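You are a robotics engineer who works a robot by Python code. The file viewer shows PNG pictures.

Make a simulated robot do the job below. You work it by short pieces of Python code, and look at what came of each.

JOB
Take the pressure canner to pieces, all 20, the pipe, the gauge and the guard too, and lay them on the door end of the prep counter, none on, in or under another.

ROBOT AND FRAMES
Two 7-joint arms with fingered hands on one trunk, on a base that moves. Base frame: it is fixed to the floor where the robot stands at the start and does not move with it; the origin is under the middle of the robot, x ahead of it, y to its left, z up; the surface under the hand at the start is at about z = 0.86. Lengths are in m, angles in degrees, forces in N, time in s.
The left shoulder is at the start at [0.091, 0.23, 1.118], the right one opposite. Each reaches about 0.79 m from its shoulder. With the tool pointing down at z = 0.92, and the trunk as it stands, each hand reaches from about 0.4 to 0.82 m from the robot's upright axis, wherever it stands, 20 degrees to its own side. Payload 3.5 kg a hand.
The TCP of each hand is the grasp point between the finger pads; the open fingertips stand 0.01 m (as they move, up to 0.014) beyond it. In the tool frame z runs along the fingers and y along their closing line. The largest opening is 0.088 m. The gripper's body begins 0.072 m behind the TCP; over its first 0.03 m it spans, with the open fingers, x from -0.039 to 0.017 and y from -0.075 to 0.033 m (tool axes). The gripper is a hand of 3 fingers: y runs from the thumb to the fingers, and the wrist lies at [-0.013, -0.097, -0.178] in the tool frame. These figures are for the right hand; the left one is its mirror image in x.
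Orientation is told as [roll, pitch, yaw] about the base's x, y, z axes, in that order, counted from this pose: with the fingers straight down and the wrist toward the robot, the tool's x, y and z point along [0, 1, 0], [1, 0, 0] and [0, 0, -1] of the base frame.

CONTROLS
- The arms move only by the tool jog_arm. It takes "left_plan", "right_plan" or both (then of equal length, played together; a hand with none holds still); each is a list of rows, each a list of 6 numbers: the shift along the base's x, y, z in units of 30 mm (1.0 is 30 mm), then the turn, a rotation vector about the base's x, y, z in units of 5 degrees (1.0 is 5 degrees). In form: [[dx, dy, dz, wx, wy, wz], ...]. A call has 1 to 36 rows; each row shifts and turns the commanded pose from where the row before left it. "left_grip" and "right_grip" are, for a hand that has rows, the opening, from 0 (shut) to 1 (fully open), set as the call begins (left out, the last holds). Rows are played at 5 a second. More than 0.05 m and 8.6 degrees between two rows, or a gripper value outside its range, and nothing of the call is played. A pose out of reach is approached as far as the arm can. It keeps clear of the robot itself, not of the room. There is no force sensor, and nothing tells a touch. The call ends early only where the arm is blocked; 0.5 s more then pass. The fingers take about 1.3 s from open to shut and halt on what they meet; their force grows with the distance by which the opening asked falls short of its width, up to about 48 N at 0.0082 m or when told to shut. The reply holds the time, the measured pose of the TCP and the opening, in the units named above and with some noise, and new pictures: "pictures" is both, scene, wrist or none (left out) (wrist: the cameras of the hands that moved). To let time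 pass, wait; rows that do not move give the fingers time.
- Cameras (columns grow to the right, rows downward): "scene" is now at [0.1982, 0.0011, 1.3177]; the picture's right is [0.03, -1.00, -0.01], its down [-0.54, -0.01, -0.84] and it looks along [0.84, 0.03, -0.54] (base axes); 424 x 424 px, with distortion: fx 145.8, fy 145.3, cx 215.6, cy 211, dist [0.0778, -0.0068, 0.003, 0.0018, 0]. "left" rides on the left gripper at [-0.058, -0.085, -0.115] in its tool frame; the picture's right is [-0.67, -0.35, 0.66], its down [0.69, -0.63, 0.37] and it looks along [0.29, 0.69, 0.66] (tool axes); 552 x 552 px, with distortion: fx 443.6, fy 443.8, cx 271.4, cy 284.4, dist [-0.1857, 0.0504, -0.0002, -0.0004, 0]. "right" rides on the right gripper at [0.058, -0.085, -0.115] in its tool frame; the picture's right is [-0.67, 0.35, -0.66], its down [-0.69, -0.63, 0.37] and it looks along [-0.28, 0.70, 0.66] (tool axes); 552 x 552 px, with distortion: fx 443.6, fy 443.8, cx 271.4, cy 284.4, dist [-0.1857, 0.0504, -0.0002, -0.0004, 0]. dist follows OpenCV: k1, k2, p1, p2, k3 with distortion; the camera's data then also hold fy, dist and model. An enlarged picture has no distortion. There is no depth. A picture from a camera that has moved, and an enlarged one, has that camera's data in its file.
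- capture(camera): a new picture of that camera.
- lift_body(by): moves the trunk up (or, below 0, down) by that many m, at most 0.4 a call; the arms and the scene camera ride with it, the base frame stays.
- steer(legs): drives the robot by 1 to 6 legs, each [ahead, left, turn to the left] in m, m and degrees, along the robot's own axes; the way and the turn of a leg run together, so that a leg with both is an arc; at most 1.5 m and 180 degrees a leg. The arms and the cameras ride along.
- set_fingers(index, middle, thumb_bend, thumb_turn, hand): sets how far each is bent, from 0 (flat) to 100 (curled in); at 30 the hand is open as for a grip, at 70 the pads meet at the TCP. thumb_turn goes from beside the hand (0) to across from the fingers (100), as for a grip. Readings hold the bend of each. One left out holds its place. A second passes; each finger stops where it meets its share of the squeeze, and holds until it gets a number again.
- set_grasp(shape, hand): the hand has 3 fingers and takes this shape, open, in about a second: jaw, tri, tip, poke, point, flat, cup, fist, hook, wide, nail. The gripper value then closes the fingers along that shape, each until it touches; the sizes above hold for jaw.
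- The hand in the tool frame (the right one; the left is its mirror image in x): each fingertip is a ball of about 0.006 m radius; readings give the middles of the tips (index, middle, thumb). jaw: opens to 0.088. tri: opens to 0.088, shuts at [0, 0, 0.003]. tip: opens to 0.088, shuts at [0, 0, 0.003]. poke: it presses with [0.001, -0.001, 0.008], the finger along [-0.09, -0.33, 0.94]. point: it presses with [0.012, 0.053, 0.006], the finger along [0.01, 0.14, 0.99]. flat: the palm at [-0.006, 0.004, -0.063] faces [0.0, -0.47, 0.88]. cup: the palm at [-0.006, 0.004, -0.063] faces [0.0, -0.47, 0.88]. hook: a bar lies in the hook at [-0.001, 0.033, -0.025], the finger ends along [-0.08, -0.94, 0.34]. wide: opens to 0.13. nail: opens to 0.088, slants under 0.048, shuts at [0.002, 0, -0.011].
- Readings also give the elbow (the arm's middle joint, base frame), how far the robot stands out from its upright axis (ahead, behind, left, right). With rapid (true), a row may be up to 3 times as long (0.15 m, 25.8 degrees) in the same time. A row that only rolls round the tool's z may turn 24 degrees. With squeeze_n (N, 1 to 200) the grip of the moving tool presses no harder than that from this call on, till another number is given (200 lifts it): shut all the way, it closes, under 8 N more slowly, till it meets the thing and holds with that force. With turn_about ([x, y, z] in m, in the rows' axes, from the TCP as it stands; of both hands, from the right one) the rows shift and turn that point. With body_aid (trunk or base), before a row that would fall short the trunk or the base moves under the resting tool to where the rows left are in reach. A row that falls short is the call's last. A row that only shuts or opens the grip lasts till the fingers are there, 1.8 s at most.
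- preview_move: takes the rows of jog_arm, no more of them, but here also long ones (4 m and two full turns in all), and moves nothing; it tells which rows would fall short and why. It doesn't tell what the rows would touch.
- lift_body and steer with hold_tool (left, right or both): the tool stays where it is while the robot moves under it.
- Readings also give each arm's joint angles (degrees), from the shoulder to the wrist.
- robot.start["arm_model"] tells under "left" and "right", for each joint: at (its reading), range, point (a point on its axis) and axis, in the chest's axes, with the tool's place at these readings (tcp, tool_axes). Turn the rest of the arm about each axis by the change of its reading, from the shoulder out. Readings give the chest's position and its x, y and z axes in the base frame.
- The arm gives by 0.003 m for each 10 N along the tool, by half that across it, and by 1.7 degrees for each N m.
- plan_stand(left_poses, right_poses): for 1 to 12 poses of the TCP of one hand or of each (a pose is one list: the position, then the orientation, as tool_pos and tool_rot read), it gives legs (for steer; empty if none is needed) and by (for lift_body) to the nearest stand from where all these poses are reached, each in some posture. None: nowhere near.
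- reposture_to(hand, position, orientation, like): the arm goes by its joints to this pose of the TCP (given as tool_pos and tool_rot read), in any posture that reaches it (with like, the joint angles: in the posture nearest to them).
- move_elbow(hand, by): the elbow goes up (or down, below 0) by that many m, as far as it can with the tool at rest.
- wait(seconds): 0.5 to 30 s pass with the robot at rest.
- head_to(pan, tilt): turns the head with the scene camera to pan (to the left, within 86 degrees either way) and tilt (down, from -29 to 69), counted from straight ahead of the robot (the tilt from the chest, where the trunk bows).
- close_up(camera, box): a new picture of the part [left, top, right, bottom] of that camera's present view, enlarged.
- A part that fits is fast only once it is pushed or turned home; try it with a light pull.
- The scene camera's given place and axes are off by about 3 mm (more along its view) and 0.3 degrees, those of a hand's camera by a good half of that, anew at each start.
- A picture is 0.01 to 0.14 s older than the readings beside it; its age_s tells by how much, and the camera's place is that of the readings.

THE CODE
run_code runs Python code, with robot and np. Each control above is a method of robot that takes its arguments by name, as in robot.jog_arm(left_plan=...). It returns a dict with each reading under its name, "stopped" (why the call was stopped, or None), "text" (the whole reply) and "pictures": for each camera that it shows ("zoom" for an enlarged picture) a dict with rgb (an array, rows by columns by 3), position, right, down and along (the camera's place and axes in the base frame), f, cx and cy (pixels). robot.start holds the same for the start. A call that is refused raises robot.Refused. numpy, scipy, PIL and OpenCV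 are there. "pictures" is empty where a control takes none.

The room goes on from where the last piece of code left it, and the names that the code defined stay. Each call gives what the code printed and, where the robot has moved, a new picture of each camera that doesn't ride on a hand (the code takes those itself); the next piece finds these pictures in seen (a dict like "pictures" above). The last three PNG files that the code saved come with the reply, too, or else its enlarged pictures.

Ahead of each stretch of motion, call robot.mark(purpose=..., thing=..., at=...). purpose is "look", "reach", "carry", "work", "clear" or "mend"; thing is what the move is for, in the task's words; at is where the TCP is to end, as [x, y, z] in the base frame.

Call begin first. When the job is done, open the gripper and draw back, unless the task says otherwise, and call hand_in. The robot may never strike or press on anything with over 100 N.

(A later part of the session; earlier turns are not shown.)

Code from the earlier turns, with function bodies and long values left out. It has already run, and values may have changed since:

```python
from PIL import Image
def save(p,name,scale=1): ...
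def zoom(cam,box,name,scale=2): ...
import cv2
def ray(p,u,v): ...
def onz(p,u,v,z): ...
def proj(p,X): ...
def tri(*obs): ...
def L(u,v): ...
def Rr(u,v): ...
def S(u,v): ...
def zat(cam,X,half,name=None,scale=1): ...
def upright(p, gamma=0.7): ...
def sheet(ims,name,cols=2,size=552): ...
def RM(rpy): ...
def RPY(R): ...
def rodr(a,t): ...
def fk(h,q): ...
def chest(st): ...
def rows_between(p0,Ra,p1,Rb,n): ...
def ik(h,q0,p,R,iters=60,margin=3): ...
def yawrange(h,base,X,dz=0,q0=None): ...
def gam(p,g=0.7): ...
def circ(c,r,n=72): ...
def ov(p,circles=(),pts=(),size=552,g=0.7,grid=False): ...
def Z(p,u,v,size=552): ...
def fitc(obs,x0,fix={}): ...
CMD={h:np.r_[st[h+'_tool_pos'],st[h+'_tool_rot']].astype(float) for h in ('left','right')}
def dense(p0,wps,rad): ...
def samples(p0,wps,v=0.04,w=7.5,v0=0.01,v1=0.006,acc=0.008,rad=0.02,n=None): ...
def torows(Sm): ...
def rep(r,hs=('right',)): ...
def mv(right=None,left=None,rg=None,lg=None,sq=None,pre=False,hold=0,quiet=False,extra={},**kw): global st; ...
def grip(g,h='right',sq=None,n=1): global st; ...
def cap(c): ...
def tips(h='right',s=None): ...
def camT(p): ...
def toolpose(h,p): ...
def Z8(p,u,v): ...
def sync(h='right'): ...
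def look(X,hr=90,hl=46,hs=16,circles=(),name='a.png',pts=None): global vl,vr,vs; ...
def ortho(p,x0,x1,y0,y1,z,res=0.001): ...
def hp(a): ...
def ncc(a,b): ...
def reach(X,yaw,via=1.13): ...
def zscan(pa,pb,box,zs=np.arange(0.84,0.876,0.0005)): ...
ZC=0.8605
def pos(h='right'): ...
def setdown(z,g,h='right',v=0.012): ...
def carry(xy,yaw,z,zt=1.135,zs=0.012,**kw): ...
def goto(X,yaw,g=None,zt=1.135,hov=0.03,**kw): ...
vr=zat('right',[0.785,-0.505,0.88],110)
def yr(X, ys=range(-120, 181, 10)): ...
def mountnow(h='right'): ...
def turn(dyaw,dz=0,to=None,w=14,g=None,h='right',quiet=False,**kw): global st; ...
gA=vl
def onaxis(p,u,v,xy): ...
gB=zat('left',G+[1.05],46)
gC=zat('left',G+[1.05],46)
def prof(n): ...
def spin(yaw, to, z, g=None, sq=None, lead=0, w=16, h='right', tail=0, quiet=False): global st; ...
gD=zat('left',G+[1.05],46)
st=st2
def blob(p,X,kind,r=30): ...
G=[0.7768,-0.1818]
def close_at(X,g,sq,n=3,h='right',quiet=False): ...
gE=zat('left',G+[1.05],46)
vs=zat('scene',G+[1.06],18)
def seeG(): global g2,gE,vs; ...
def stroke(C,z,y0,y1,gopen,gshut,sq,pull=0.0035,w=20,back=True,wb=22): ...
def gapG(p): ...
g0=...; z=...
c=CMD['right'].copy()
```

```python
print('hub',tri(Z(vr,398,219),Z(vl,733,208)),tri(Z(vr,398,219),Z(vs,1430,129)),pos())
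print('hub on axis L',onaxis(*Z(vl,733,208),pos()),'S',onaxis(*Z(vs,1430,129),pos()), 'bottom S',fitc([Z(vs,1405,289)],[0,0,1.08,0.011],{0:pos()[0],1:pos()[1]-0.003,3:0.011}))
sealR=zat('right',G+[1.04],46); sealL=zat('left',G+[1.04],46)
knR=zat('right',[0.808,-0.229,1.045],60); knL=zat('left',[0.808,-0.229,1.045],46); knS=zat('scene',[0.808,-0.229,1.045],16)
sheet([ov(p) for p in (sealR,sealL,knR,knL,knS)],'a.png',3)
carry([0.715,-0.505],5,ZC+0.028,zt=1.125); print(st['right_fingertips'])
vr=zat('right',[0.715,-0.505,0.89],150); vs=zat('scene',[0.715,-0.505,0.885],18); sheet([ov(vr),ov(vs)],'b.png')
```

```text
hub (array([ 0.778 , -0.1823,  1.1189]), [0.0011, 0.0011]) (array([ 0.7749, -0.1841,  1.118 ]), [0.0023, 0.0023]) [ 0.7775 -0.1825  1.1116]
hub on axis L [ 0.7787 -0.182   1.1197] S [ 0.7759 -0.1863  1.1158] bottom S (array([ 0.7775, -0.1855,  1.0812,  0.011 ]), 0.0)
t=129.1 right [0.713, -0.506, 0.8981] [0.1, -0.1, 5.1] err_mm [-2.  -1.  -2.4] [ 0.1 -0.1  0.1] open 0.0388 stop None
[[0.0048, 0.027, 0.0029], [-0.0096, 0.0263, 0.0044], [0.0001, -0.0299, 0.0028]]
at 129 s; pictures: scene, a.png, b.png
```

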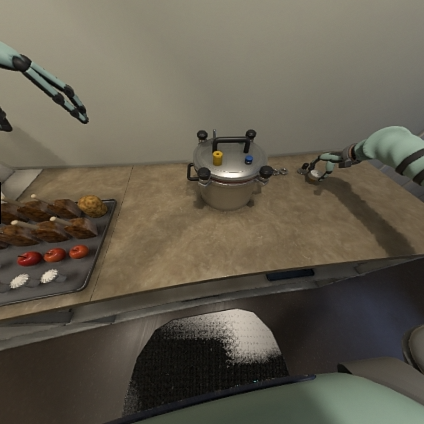

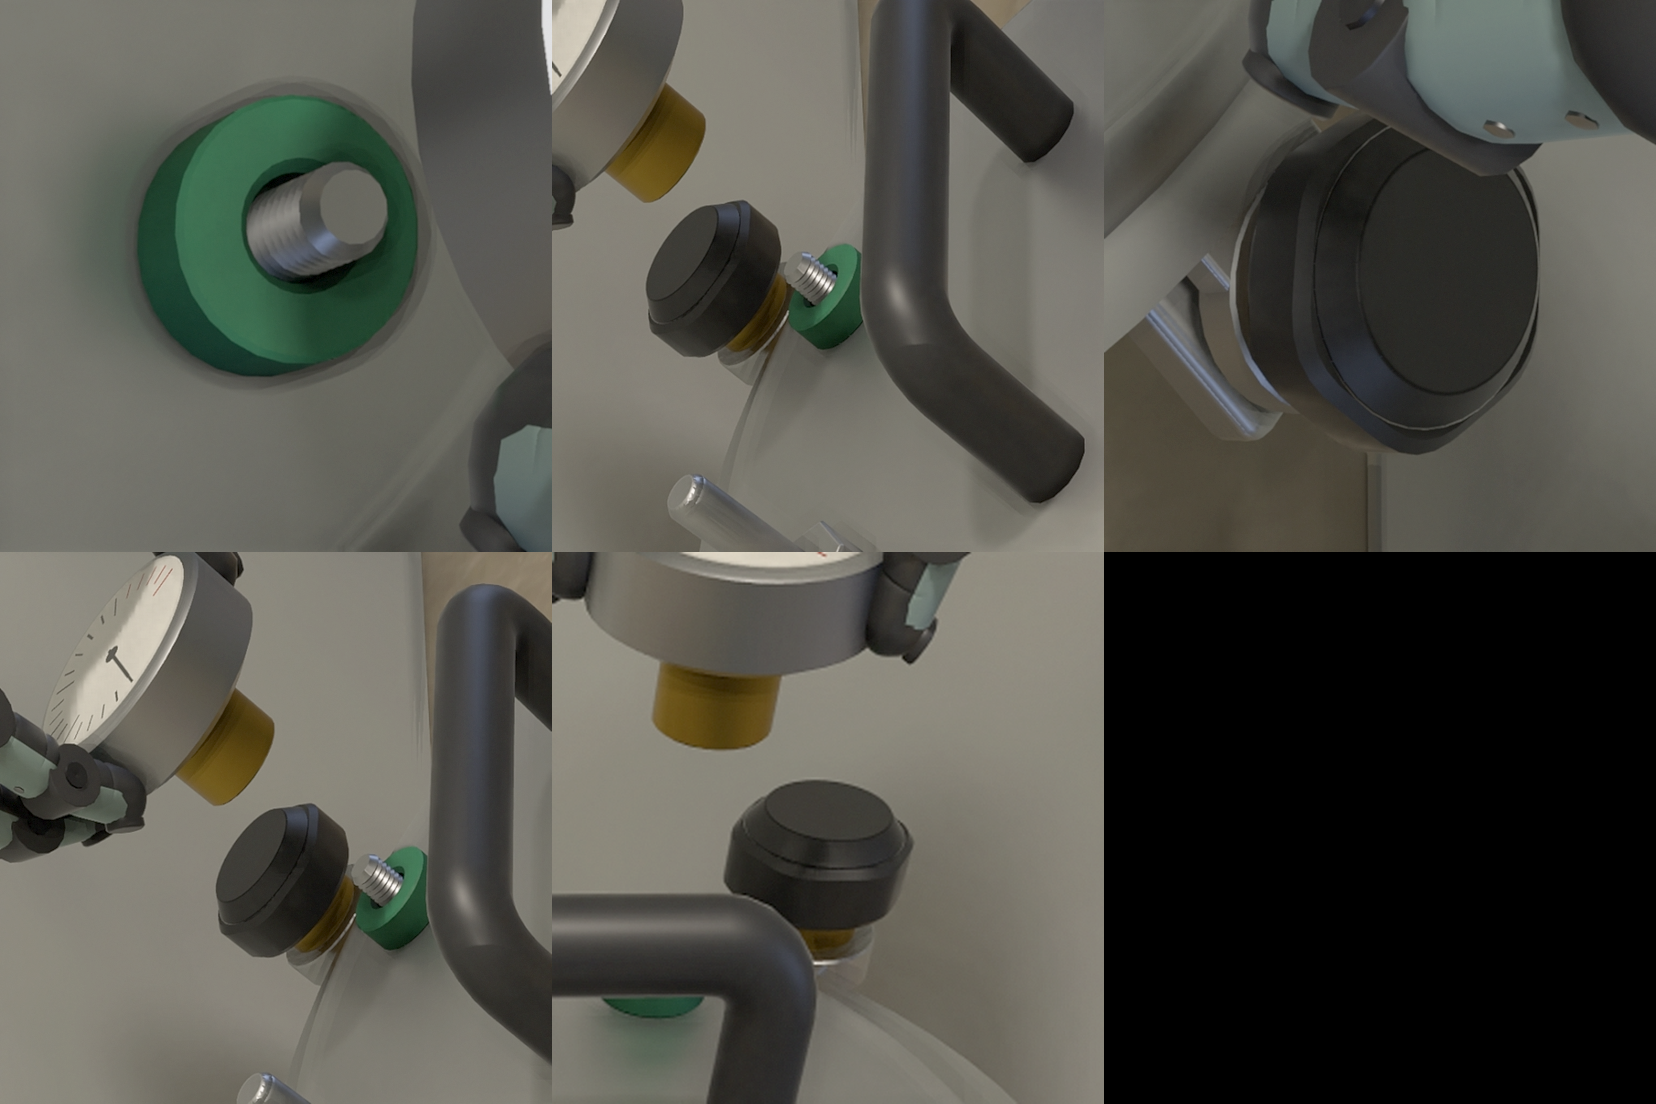

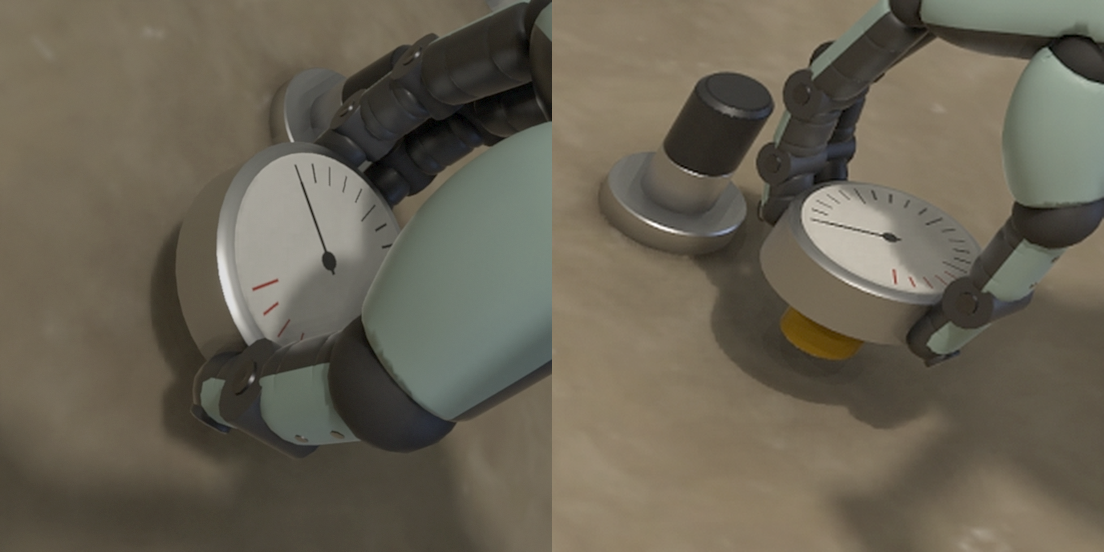

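```python
setdown(ZC+0.0262,0.72)
vs=zat('scene',[0.715,-0.505,0.885],18); sheet([ov(vs)],'b.png',1)
stud,e=tri(Z(sealR,353,207),Z(sealL,797,266)); print('stud top',stud,e,[onz(*Z(sealR,353,207),z_) for z_ in (1.05,1.053,1.056)])
oR=[Z(sealR,*a) for a in [(176,225),(190,160),(235,112),(290,96),(350,108),(400,160),(417,230),(398,305),(350,352),(300,364),(235,345),(190,290)]]
oL=[Z(sealL,*a) for a in [(789,315),(800,334),(830,320),(857,285),(858,252),(843,243)]]
print('seal',fitc(oR+oL,[0.777,-0.18,1.04,0.012]), [fitc(oR,[0.777,-0.18,1.04,0.012],{2:z_}) for z_ in (1.038,1.041,1.044)])
x,_=fitc(oR+oL,[0.777,-0.18,1.04,0.012])
print('bottom',fitc([Z(sealR,*a) for a in [(138,245),(165,325),(225,372),(150,190)]],x,{0:x[0],1:x[1],3:x[3]}),fitc([Z(sealL,*a) for a in [(826,349),(850,335)]],x,{0:x[0],1:x[1],3:x[3]}))
print('kFR',tri(Z(knR,1449,270),Z(knL,252,855)),tri(Z(knR,1449,270),Z(knS,828,811)))
```

```text
t=130.6 right [0.7133, -0.5038, 0.8869] [0.1, -0.1, 5.1] err_mm [-1.7  1.2 -2.2] [ 0.1 -0.1  0.1] open 0.0388 stop None
t=132.0 right [0.7132, -0.5037, 0.8873] [0.1, -0.1, 5.1] err_mm [-1.8  1.3 -1.8] [ 0.1 -0.1  0.1] open 0.0653 stop None
stud top [ 0.7773 -0.1786  1.0511] [0.0005, 0.0005] [array([ 0.7773, -0.1785,  1.05  ]), array([ 0.7757, -0.1792,  1.053 ]), array([ 0.774 , -0.1798,  1.056 ])]
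seal (array([ 0.777 , -0.1786,  1.0428,  0.0111]), 0.0016) [(array([ 0.7791, -0.1776,  1.038 ,  0.011 ]), 0.0002), (array([ 0.7775, -0.1782,  1.041 ,  0.0109]), 0.0002), (array([ 0.776 , -0.1789,  1.044 ,  0.0107]), 0.0002)]
bottom (array([ 0.777 , -0.1786,  1.0363,  0.0111]), 0.0001) (array([ 0.777 , -0.1786,  1.0368,  0.0111]), 0.0002)
kFR (array([ 0.8141, -0.2256,  1.0498]), [0.0009, 0.0009]) (array([ 0.8122, -0.2276,  1.048 ]), [0.0025, 0.0025])
at 132 s; pictures: scene, b.png
```

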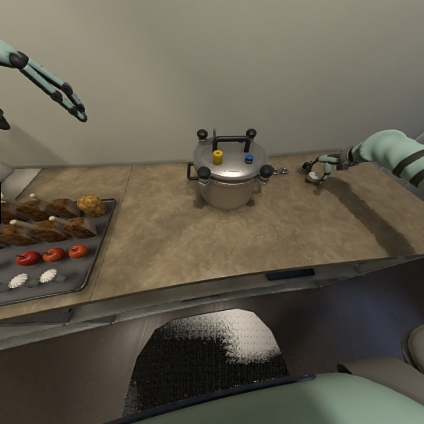

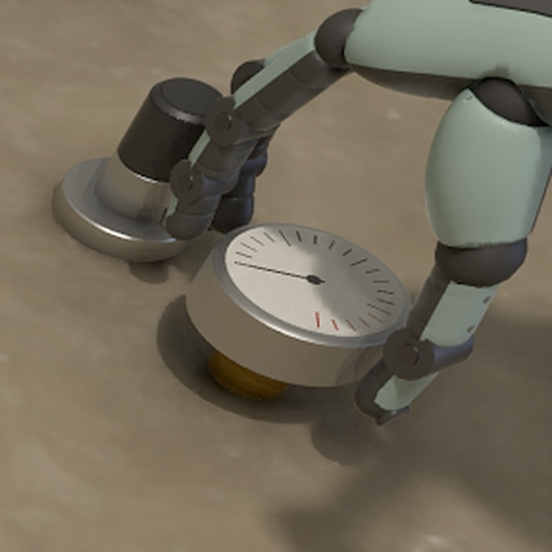

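```python
def topview(p,c,z,half=0.03,g=0.45):
    a=ortho(p,c[0]-half,c[0]+half,c[1]-half,c[1]+half,z,res=2*half/552)
    return Image.fromarray((255*(a/255.)**g).astype(np.uint8))
K=dict(kFR=[0.8135,-0.2262],kFL=[0.831,-0.053],kNL=[0.629,-0.028],kNR=[0.605,-0.200])
kl={k:zat('left',K[k]+[1.04],46) for k in K}; ks={k:zat('scene',K[k]+[1.04],16) for k in K}
sheet([topview(knR,K['kFR'],1.045),topview(kl['kFR'],K['kFR'],1.045),topview(ks['kFR'],K['kFR'],1.045),ov(kl['kNL']),topview(kl['kNL'],K['kNL'],1.045),topview(ks['kNL'],K['kNL'],1.045)],'a.png',3)
```

```text
at 132 s; pictures: a.png
```

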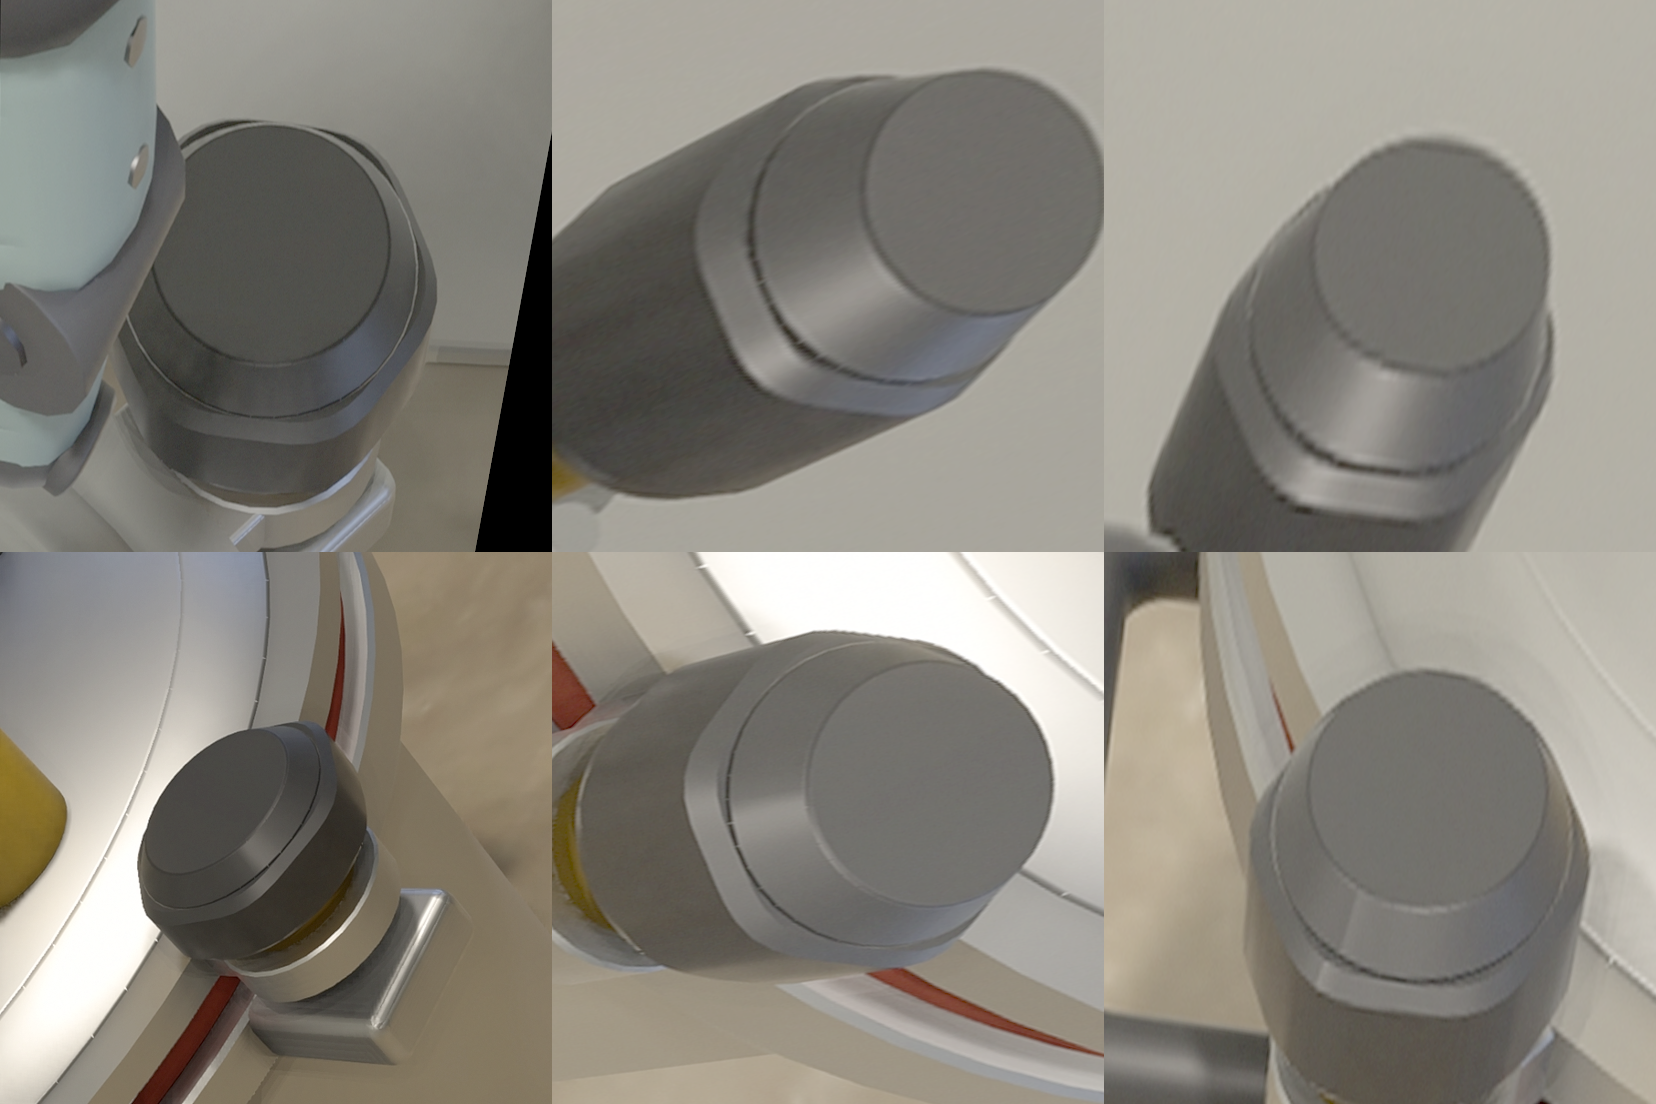

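```python
C0=[0.7195,-0.127]
pl=zat('left',C0+[1.02],125); ps=zat('scene',C0+[1.02],46)
sheet([ov(pl,size=900),ov(ps,size=900)],'a.png',2,900)
p=kl['kNL']
print('kNL',tri(Z(p,215,800),(ks['kNL'],*proj(ks['kNL'],[K['kNL'][0]+(276-238)*0.06/552,K['kNL'][1]-(324-276)*0.06/552,1.045]))))
```

```text
kNL (array([ 0.6318, -0.0336,  1.0476]), [0.0014, 0.0014])
at 132 s; pictures: a.png
```

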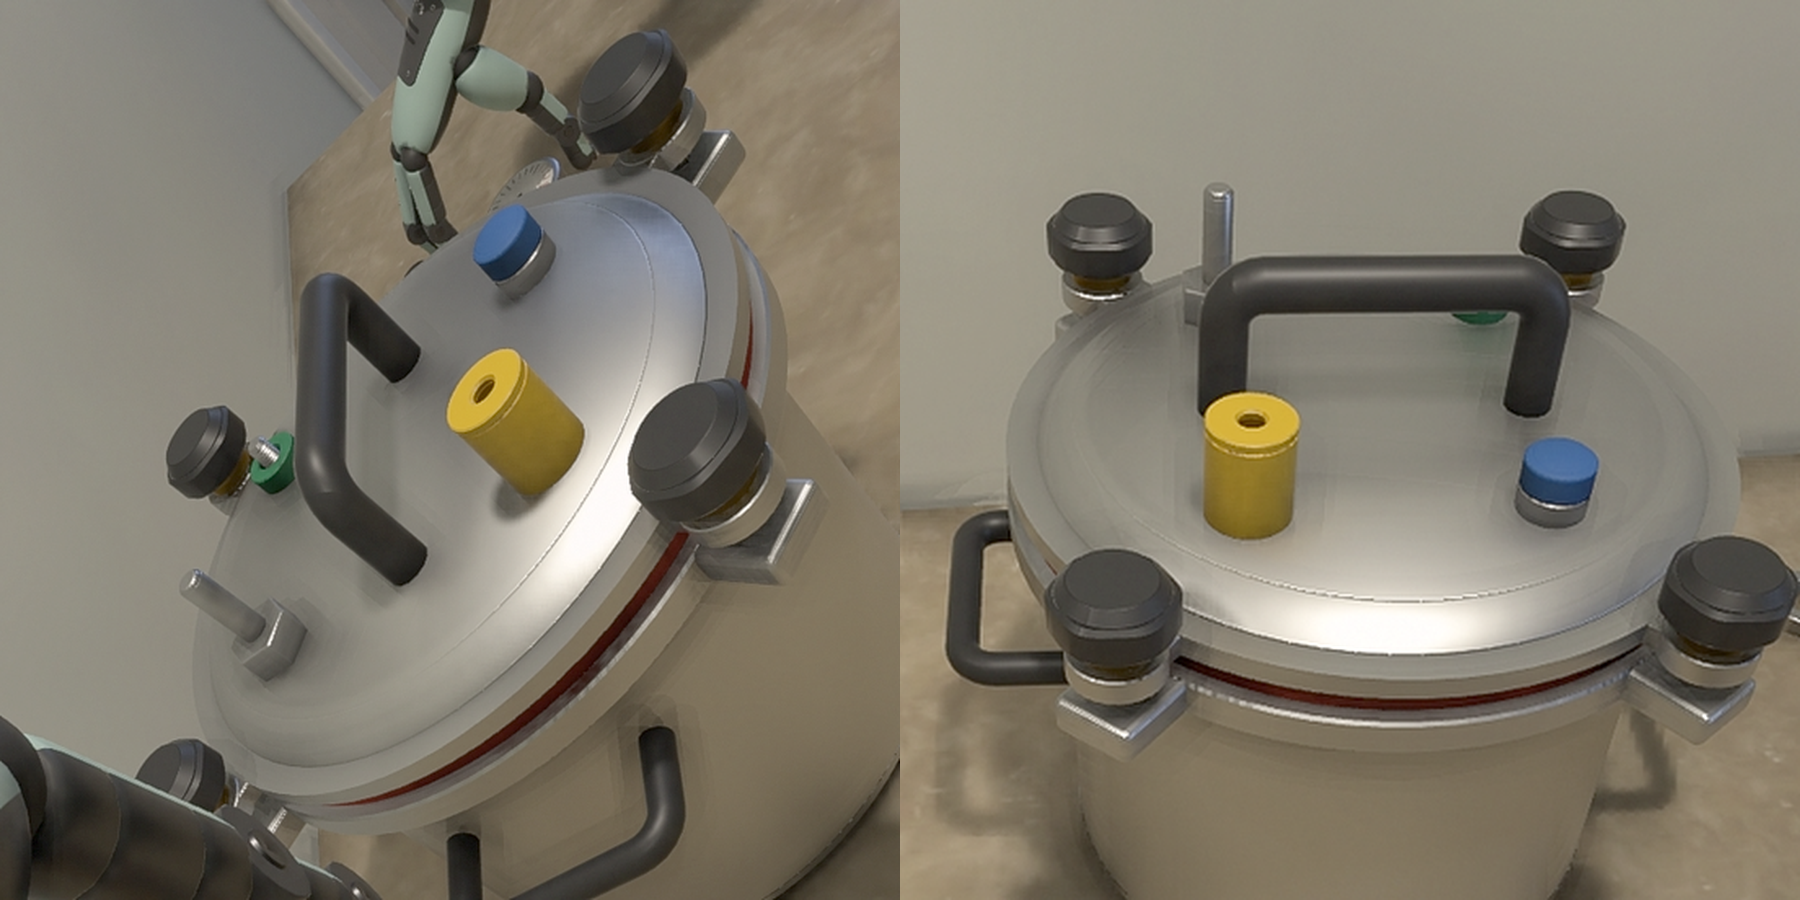

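```python
def Z9(p,u,v): return Z(p,u,v,900)
zk=1.0515
kn={k:onz(*Z9(pl,*a),zk) for k,a in dict(kNL=(682,433),kNR=(621,73),kFR=(190,438)).items()}; print(kn)
cc=(kn['kNL']+kn['kFR'])/2; print(cc)
print({k:onz(*Z9(ps,*a),1.0465) for k,a in dict(kNL=(1115,572),kNR=(1733,559),kFR=(1571,206),kFL=(1099,208)).items()})
for nm,o in dict(thin=[(654,300),(640,380),(560,555),(470,645),(620,215)],inner=[(705,300),(690,235),(600,580),(500,680),(400,750),(320,768),(600,195)],rimtop=[(736,280),(720,215),(620,595),(500,710),(400,775),(300,797),(193,690)],gasket=[(752,325),(640,600),(520,715),(420,780)]).items():
    print(nm,fitc([Z9(pl,*a) for a in o],[cc[0],cc[1],1.03,0.1],{0:cc[0],1:cc[1]}),fitc([Z9(pl,*a) for a in o],[cc[0],cc[1],1.03,0.1]))
p=kl['kNL']; kc=onz(*Z(p,215,800),zk)
for nm,a,r_ in (('cap bottom',(280,855),0.0163),('band top',(292,868),0.0175),('band bottom',(330,903),0.0175),('ear top',(335,942),0.0145),('ear bottom',(355,968),0.0145)):
    print(nm,fitc([Z(p,*a)],[kc[0],kc[1],1.04,r_],{0:kc[0],1:kc[1],3:r_})[0][2]-zk)
```

```text
{'kNL': array([ 0.6305, -0.0255,  1.0515]), 'kNR': array([ 0.6083, -0.1965,  1.0515]), 'kFR': array([ 0.8139, -0.2258,  1.0515])}
[ 0.7222 -0.1257  1.0515]
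{'kNL': array([ 0.6342, -0.0339,  1.0465]), 'kNR': array([ 0.6117, -0.2035,  1.0465]), 'kFR': array([ 0.8139, -0.2279,  1.0465]), 'kFL': array([ 0.8365, -0.0595,  1.0465])}
thin (array([ 0.7222, -0.1257,  1.0369,  0.0971]), 0.0029) (array([0.5644, 0.2948, 1.2816, 0.    ]), 0.0)
inner (array([ 0.7222, -0.1257,  1.0282,  0.1091]), 0.0016) (array([0.5644, 0.2948, 1.2816, 0.    ]), 0.0)
rimtop (array([ 0.7222, -0.1257,  1.0283,  0.1197]), 0.0019) (array([0.5644, 0.2948, 1.2816, 0.    ]), 0.0)
gasket (array([ 0.7222, -0.1257,  1.0198,  0.1177]), 0.0016) (array([0.5644, 0.2948, 1.2816, 0.    ]), 0.0)
cap bottom -0.0043000000000001926
band top -0.00670000000000015
band bottom -0.016800000000000148
ear top -0.0253000000000001
ear bottom -0.03210000000000002
at 132 s; pictures: none, as the robot has not moved
```

```python
KC=[0.8135,-0.2262]
robot.mark(purpose='reach',thing='far right clamp knob',at=KC+[1.043])
sync(); c=CMD['right']
mv([[c[0],c[1],0.935,0,0,5],[c[0]+0.02,c[1]+0.02,1.10,0,0,-30],KC+[1.10,0,0,-80],KC+[1.064,0,0,-82]],rad=[0.02,(0.1,0.08),(0.05,0.025)])
def knobfit(p,z0=1.05,c=None):
    pass
vr=zat('right',KC+[1.045],90); vs=zat('scene',KC+[1.045],16)
sheet([ov(vr,[(KC+[1.0498],0.013)]),topview(vr,KC,1.0498),ov(vs)],'a.png',3)
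```

```text
Traceback (most recent call last):
  File "code50", line 5, in <module>
    mv([[c[0],c[1],0.935,0,0,5],[c[0]+0.02,c[1]+0.02,1.10,0,0,-30],KC+[1.10,0,0,-80],KC+[1.064,0,0,-82]],rad=[0.02,(0.1,0.08),(0.05,0.025)])
    ~~^^^^^^^^^^^^^^^^^^^^^^^^^^^^^^^^^^^^^^^^^^^^^^^^^^^^^^^^^^^^^^^^^^^^^^^^^^^^^^^^^^^^^^^^^^^^^^^^^^^^^^^^^^^^^^^^^^^^^^^^^^^^^^^^^^^^^^
  File "code13", line 37, in mv
    if 'would fall short' in pv: raise RuntimeError(pv)
                                 ^^^^^^^^^^^^^^^^^^^^^^
RuntimeError: right hand would fall short: row 15 (row 15: the arm is stretched; short by 0.007 m and 1.0 degrees; the last pose is in reach with the trunk moved by -0.05 m; with body_aid the robot looks for a place from which the rows are in reach)
right fingertips at the last pose, as now bent (base frame): [[0.825, -0.263, 1.061], [0.811, -0.265, 1.061], [0.809, -0.188, 1.062]]
at 132 s; pictures: scene
```

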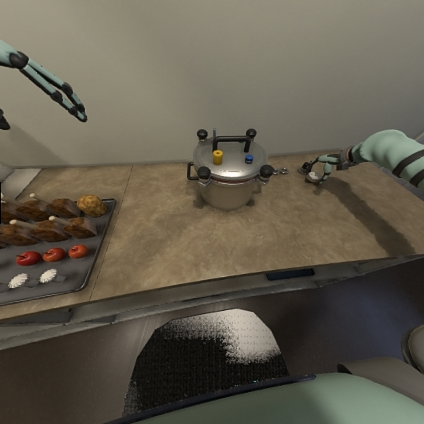

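```python
import re
c=CMD['right']
for x in np.arange(0.84,1.02,0.015):
    Sm=np.array([c,[c[0],c[1],1.05,0,0,0],[0.7,-0.22,1.05,0,0,0],[x,-0.22,1.043,0,0,0]])
    t=robot.preview_move(right_plan=torows(Sm))['text']; print(round(x,3),t[:t.find('\n')][28:190])
```

```text
0.84 
0.855 
0.87 
0.885 
0.9  row 3 (row 3: the arm is stretched; short by 0.011 m and 0.0 degrees; the last pose is in reach with the trunk moved by -0.05 m; with body_aid the robot looks fo
0.915  row 3 (row 3: the arm is stretched; short by 0.026 m and 0.0 degrees; no clear posture reaches the last pose from here; it does with the base 0.1 m ahead and 0.0
0.93  row 3 (row 3: the arm is stretched; short by 0.041 m and 0.0 degrees; no clear posture reaches the last pose from here; it does with the base 0.1 m ahead and 0.0
0.945  row 3 (row 3: the arm is stretched; short by 0.057 m and 0.0 degrees; no clear posture reaches the last pose from here; it does with the base 0.1 m ahead and 0.0
0.96  row 3 (row 3: the arm is stretched; short by 0.071 m and 0.0 degrees; no clear posture reaches the last pose from here; it does with the base 0.2 m ahead and 0.0
0.975  row 3 (row 3: the arm is stretched; short by 0.086 m and 0.0 degrees; no clear posture reaches the last pose from here; it does with the base 0.2 m ahead and 0.0
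0.99  row 3 (row 3: the arm is stretched; short by 0.102 m and 0.0 degrees; no clear posture reaches the last pose from here; it does with the base 0.2 m ahead and 0.0
1.005  row 3 (row 3: the arm is stretched; short by 0.116 m and 0.0 degrees; no clear posture reaches the last pose from here; it does with the base 0.2 m ahead and 0.0
1.02  row 3 (row 3: the arm is stretched; short by 0.132 m and 0.0 degrees; no clear posture reaches the last pose from here; it does with the base 0.2 m ahead and 0.0
at 132 s; pictures: scene
```

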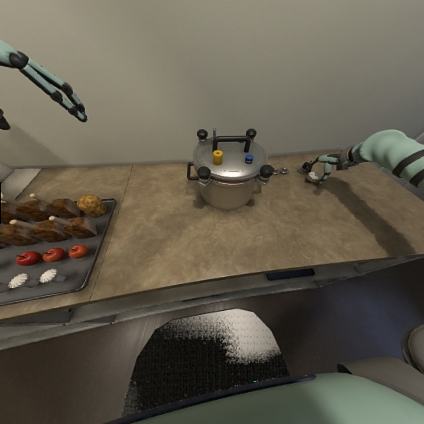

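```python
c=CMD['right']
mv([[c[0],c[1],0.935,0,0,5],[c[0]+0.02,c[1]+0.02,1.085,0,0,-25],KC+[1.09,0,0,-68],KC+[1.064,0,0,-72]],rad=[0.02,(0.1,0.08),(0.04,0.02)])
vr=zat('right',KC+[1.045],90); vs=zat('scene',KC+[1.045],16)
sheet([ov(vr,[(KC+[1.0498],0.013)]),topview(vr,KC,1.0498),ov(vs)],'a.png',3)
```

```text
t=136.4 right [0.8132, -0.2271, 1.0648] [0.0, -0.3, -71.9] err_mm [-0.3 -0.9  0.8] [ 0.  -0.3  0.1] open 0.0646 stop None
at 136 s; pictures: scene, a.png
```

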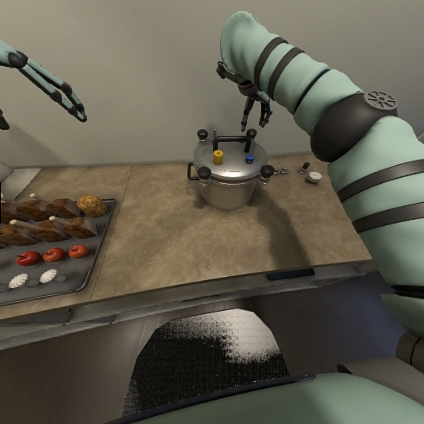

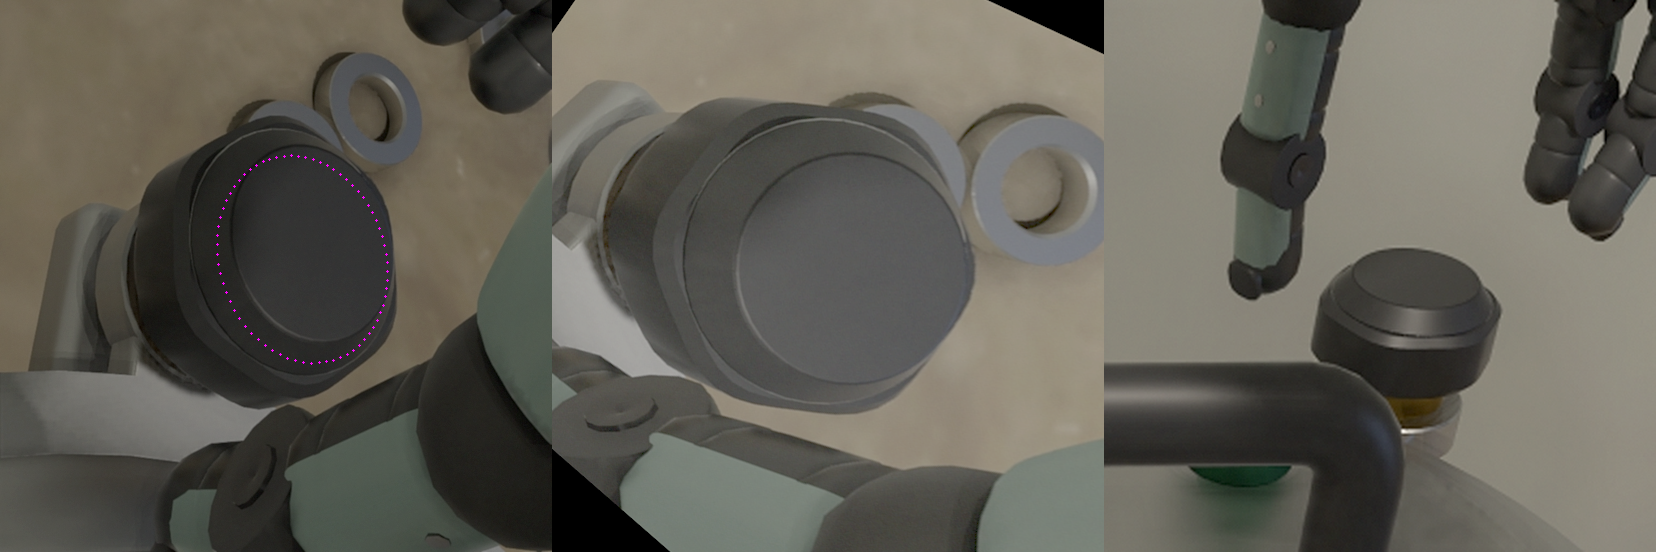

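```python
def fromtop(p,c,z,u,v,half=0.03):
    u%=552; v%=552; X=[c[0]+half-v*2*half/552,c[1]+half-u*2*half/552,z]; return (p,*proj(p,X))
X,e=tri(fromtop(vr,KC,1.0498,852,269),Z(knR,1449,270)); print(X,e)
KC=[float(X[0]),float(X[1])]; zk=float(X[2])
sync()
mv([KC+[1.0435,0,0,-72]],v=0.012,rg=0.54)
look(KC+[1.04],hr=110,hl=46,hs=16,pts=tips())
```

```text
[ 0.8138 -0.2267  1.0505] [0.0014, 0.0014]
t=137.3 right [0.8159, -0.2254, 1.0424] [0.0, -0.3, -71.9] err_mm [ 2.1  1.3 -1.1] [ 0.  -0.3  0.1] open 0.0501 stop None
at 137 s; pictures: scene, a.png
```

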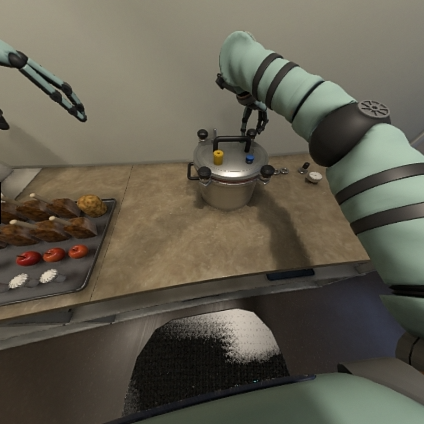

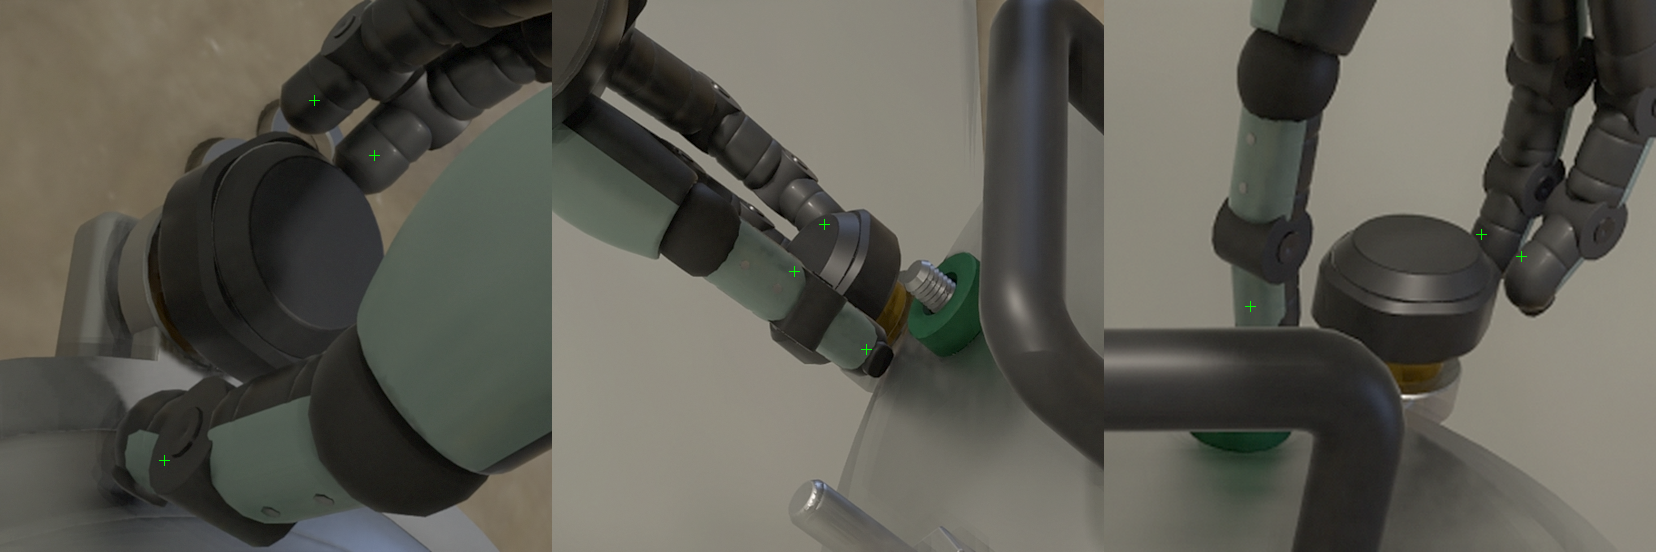

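```python
robot.mark(purpose='work',thing='far right clamp knob',at=KC+[1.045])
close_at(KC+[1.0432],0.2,25); print(st['right_fingertips'])
k0=zat('right',KC+[1.04],110)
spin(62,KC,1.0445,w=12)
look(KC+[1.04],hr=110,hl=46,hs=16)
sheet([ov(k0),ov(vr),ov(vl),ov(vs)],'a.png',2)
```

```text
t=138.6 right [0.8147, -0.2262, 1.0428] [0.0, -0.2, -71.8] err_mm [ 0.9  0.5 -0.4] [ 0.  -0.2  0.2] open 0.0282 stop None
[[0.0051, 0.0209, 0.0025], [-0.0094, 0.0215, 0.0025], [0.0008, -0.0209, 0.0022]]
t=141.6 right [0.8115, -0.2287, 1.0442] [0.1, -0.3, 61.8] err_mm [-2.3 -2.  -0.3] [ 0.1 -0.3 -0.2] open 0.027 stop None
   tips y [0.0223, 0.0217, -0.0198] x [0.0047, -0.0101, -0.0005]
at 142 s; pictures: scene, a.png
```

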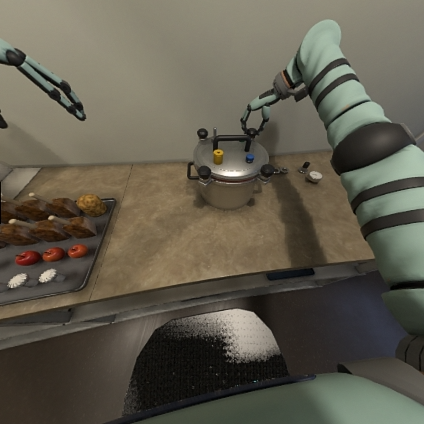

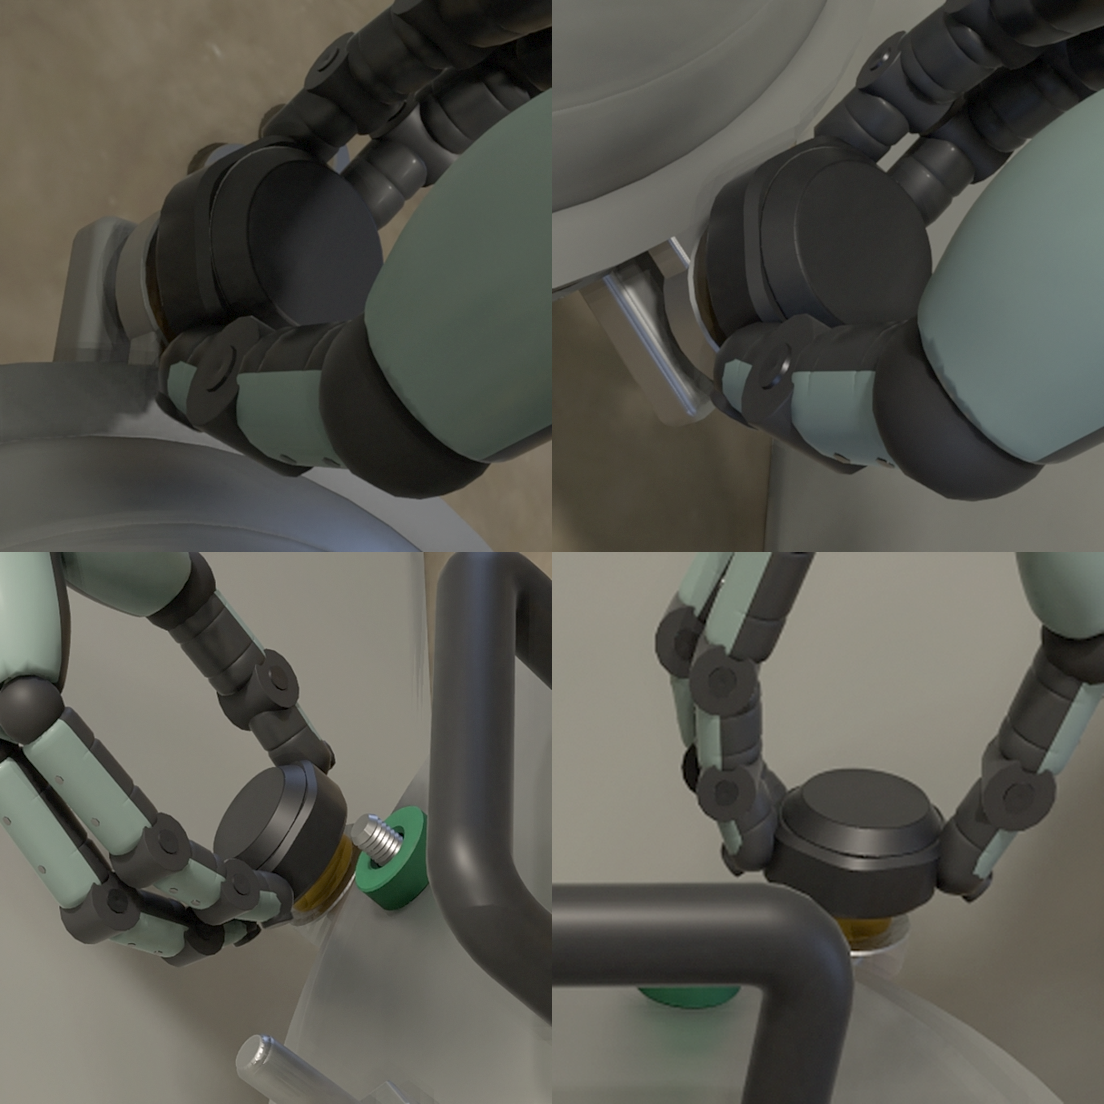

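```python
LOG=[]
def strokes(C,z,y0,y1,nmax,gopen=0.54,gshut=0.2,sq=25,pull=0.0035,pitch=0.00125,cam='left',zc=1.035,thr=-0.0006,w=20):
    global shots
    shots=[]
    for i in range(nmax):
        spin(y0,C,z,g=gopen,lead=1,w=22,quiet=True)
        e=pos()-np.r_[C[:2],z]
        if np.abs(e[:2]).max()>0.0025 or abs(e[2])>0.002: close_at(list(C[:2])+[z],gshut,sq,quiet=True); lead=0; e2=pos()-np.r_[C[:2],z]
        else: lead=2; e2=e
        spin(y1,C,z+pull,g=gshut,sq=sq,lead=lead,w=w,quiet=True)
        f=pos()-np.r_[C[:2],z+pull]
        print(f"t={st['time_s']} z={z:.4f} back",(e*1000).round(1),'fix' if lead==0 else '','end',(f*1000).round(1),'open',st['right_opening'],'tips',[t[1] for t in st['right_fingertips']])
        shots.append(zat(cam,list(C[:2])+[zc],46 if cam!='scene' else 14))
        z+=pitch*(y1-y0)/360
        if f[2]-e2[2]>thr: print('maybe free'); break
    sheet([ov(p) for p in shots],'a.png',min(3,len(shots)))
    return z
zz=strokes(KC,1.0437,-78,62,3)
```

```text
t=147.8 z=1.0437 back [-0.9 -1.5  1.3]  end [ 1.5 -2.7 -0.5] open 0.0243 tips [0.0208, 0.02, -0.021]
t=154.3 z=1.0442 back [-0.6 -1.6  2.9] fix end [ 0.3 -0.2 -2.1] open 0.0256 tips [0.0199, 0.0201, -0.0222]
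t=161.2 z=1.0447 back [ 0.   0.4 -2.3] fix end [-1.  -1.9 -2.4] open 0.0252 tips [0.021, 0.0205, -0.021]
maybe free
at 161 s; pictures: scene, a.png
```

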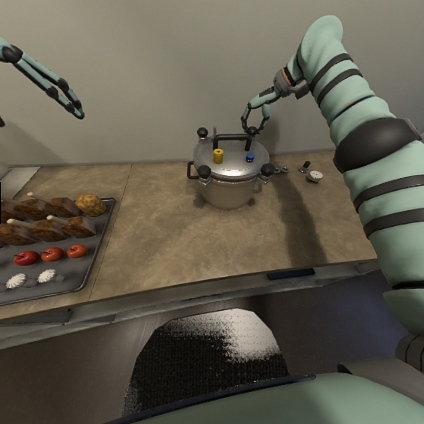

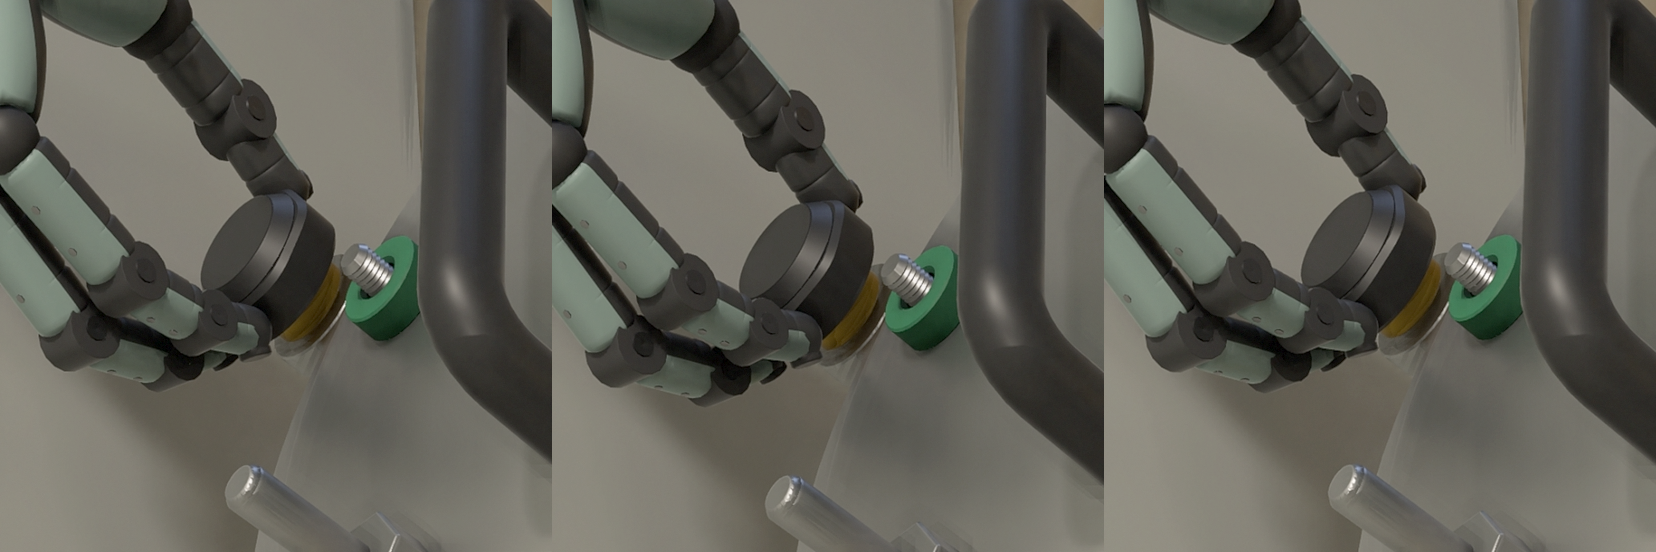

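```python
def shift(p0,p1,X,half=35,srch=70):
    a=proj(p0,X); g0=cv2.cvtColor(p0['rgb'],cv2.COLOR_RGB2GRAY).astype(np.float32); g1=cv2.cvtColor(p1['rgb'],cv2.COLOR_RGB2GRAY).astype(np.float32)
    pad=half+srch+60; g0=cv2.copyMakeBorder(g0,pad,pad,pad,pad,cv2.BORDER_REPLICATE); g1=cv2.copyMakeBorder(g1,pad,pad,pad,pad,cv2.BORDER_REPLICATE)
    u,v=np.round(a).astype(int)+pad
    T_=g0[v-half:v+half,u-half:u+half]; S_=g1[v-half-srch:v+half+srch,u-half-srch:u+half+srch]
    m=cv2.matchTemplate(S_,T_,cv2.TM_CCOEFF_NORMED); _,mx,_,loc=cv2.minMaxLoc(m)
    return np.array(loc,float)-srch,mx
def rise(p0,p1,Xa,Xb,ha=40,hb=40):
    da,qa=shift(p0,p1,Xa,ha); db,qb=shift(p0,p1,Xb,hb)
    up=proj(p0,np.array(Xa)+[0,0,0.001])-proj(p0,Xa)
    return round(float((da-db)@up/(up@up)),2),round(qa,2),round(qb,2)
ref0=vl; SEAL=[0.7773,-0.1795,1.041]
print([rise(ref0,p,KC+[1.053],SEAL) for p in shots])
def strokes(C,z,y0,y1,nmax,ref,Xa,Xb,r0=0,gopen=0.54,gshut=0.2,sq=25,pull=0.003,pitch=0.00125,cam='left',zc=1.035,w=20,ha=40,hb=40,hz=None):
    global shots,lastrise
    shots=[]; lastrise=r0
    for i in range(nmax):
        spin(y0,C,z,g=gopen,lead=1,w=22,quiet=True)
        e=pos()-np.r_[C[:2],z]
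        if np.abs(e).max()>0.004: close_at(list(C[:2])+[z],gshut,sq,quiet=True); lead=0
        else: lead=2; CMD['right'][:3]+=0.4*e
        spin(y1,C,z+pull,g=gshut,sq=sq,lead=lead,w=w,quiet=True)
        f=pos()-np.r_[C[:2],z+pull]; CMD['right'][:2]+=0.3*f[:2]
        shots.append(zat(cam,list(C[:2])+[zc],hz or (46 if cam!='scene' else 16)))
        rr=rise(ref,shots[-1],Xa,Xb,ha,hb); dz=pitch*(y1-y0)/360
        print(f"t={st['time_s']} z={z:.4f} back",(e*1000).round(1),'fix' if lead==0 else '','end',(f*1000).round(1),'open',st['right_opening'],'tips',[t[1] for t in st['right_fingertips']],'rise',rr)
        z+=dz; step=rr[0]-lastrise; lastrise=rr[0]
        if step>dz*1000+0.9 or step<dz*1000-0.7 or min(rr[1:])<0.7: print('check'); break
    sheet([ov(p) for p in shots[-3:]],'a.png',min(3,len(shots)))
    return z
r_=rise(ref0,shots[-1],KC+[1.053],SEAL)[0]
zz=strokes(KC,zz,-80,62,4,ref0,KC+[1.053],SEAL,r0=r_)
```

```text
[(0.68, 0.99, 0.99), (1.2, 0.99, 0.99), (1.73, 1.0, 0.98)]
t=167.6 z=1.0452 back [ 1.5 -0.2  1.9]  end [-0.9 -0.5  1. ] open 0.0243 tips [0.0205, 0.0203, -0.0209] rise (2.22, 0.99, 0.99)
t=173.9 z=1.0457 back [0.1 0.5 1.4]  end [-0.6 -1.3 -1.5] open 0.025 tips [0.02, 0.0209, -0.0208] rise (2.74, 0.99, 0.98)
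t=181.0 z=1.0461 back [ 0.1  2.1 -1.8]  end [-1.2 -1.1 -1.6] open 0.0257 tips [0.021, 0.0207, -0.0216] rise (3.45, 0.99, 0.97)
t=187.4 z=1.0466 back [1.  1.3 1.8]  end [-1.9 -2.  -2.2] open 0.025 tips [0.0199, 0.0218, -0.0224] rise (3.6, 0.99, 0.98)
at 187 s; pictures: scene, a.png
```

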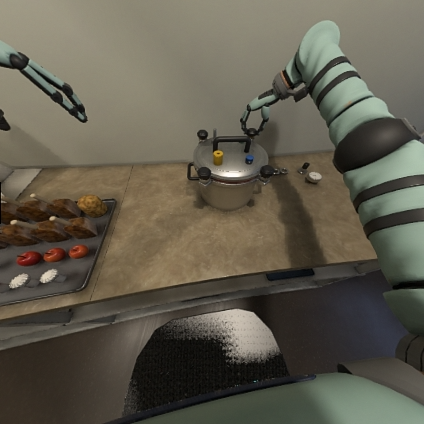

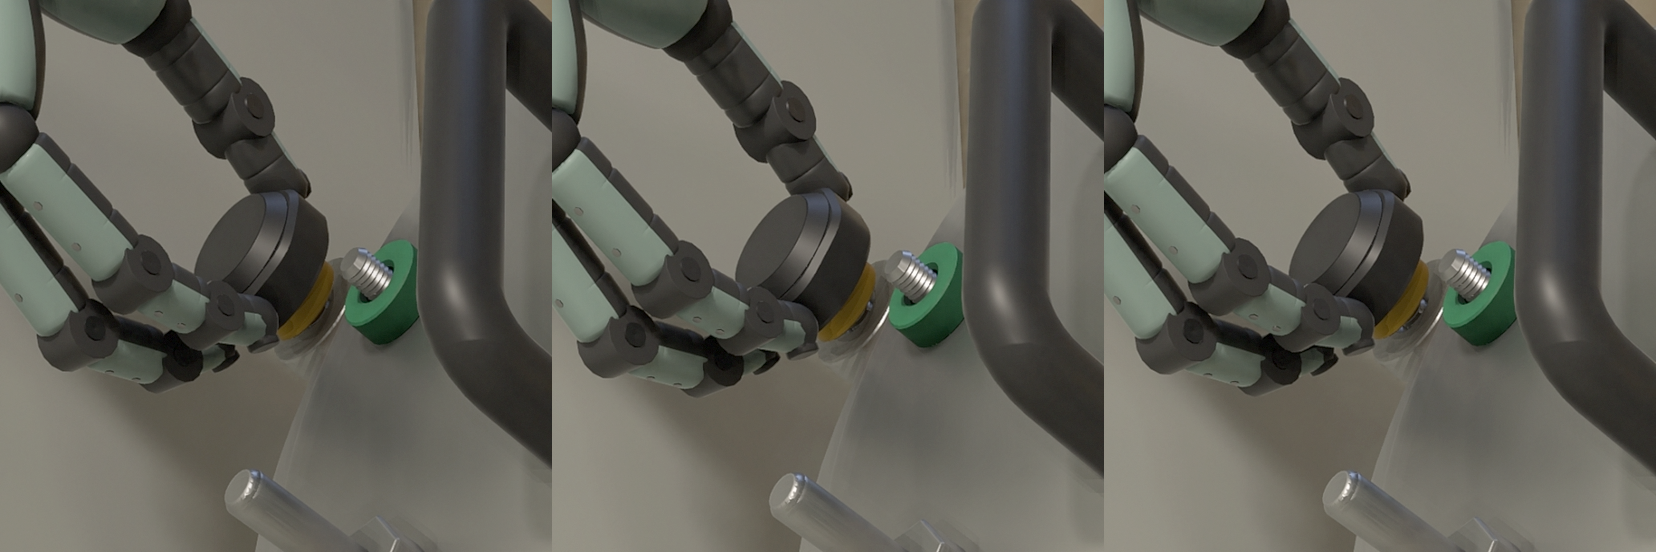

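```python
zz=strokes(KC,zz,-80,62,4,ref0,KC+[1.053],SEAL,r0=lastrise,pull=0.0035)
```

```text
t=193.8 z=1.0471 back [0.6 1.1 0.5]  end [ 0.5 -2.1 -3.2] open 0.0262 tips [0.0213, 0.0185, -0.0227] rise (4.28, 1.0, 0.97)
t=200.3 z=1.0476 back [ 0.8  0.2 -0.5]  end [-0.3 -1.6 -2.4] open 0.0254 tips [0.0212, 0.0203, -0.0223] rise (4.65, 0.99, 0.99)
t=206.6 z=1.0481 back [1.1 0.3 0.8]  end [-0.9 -0.6 -0.9] open 0.0248 tips [0.0207, 0.0206, -0.0216] rise (7.58, 0.98, 0.98)
check
at 207 s; pictures: scene, a.png
```

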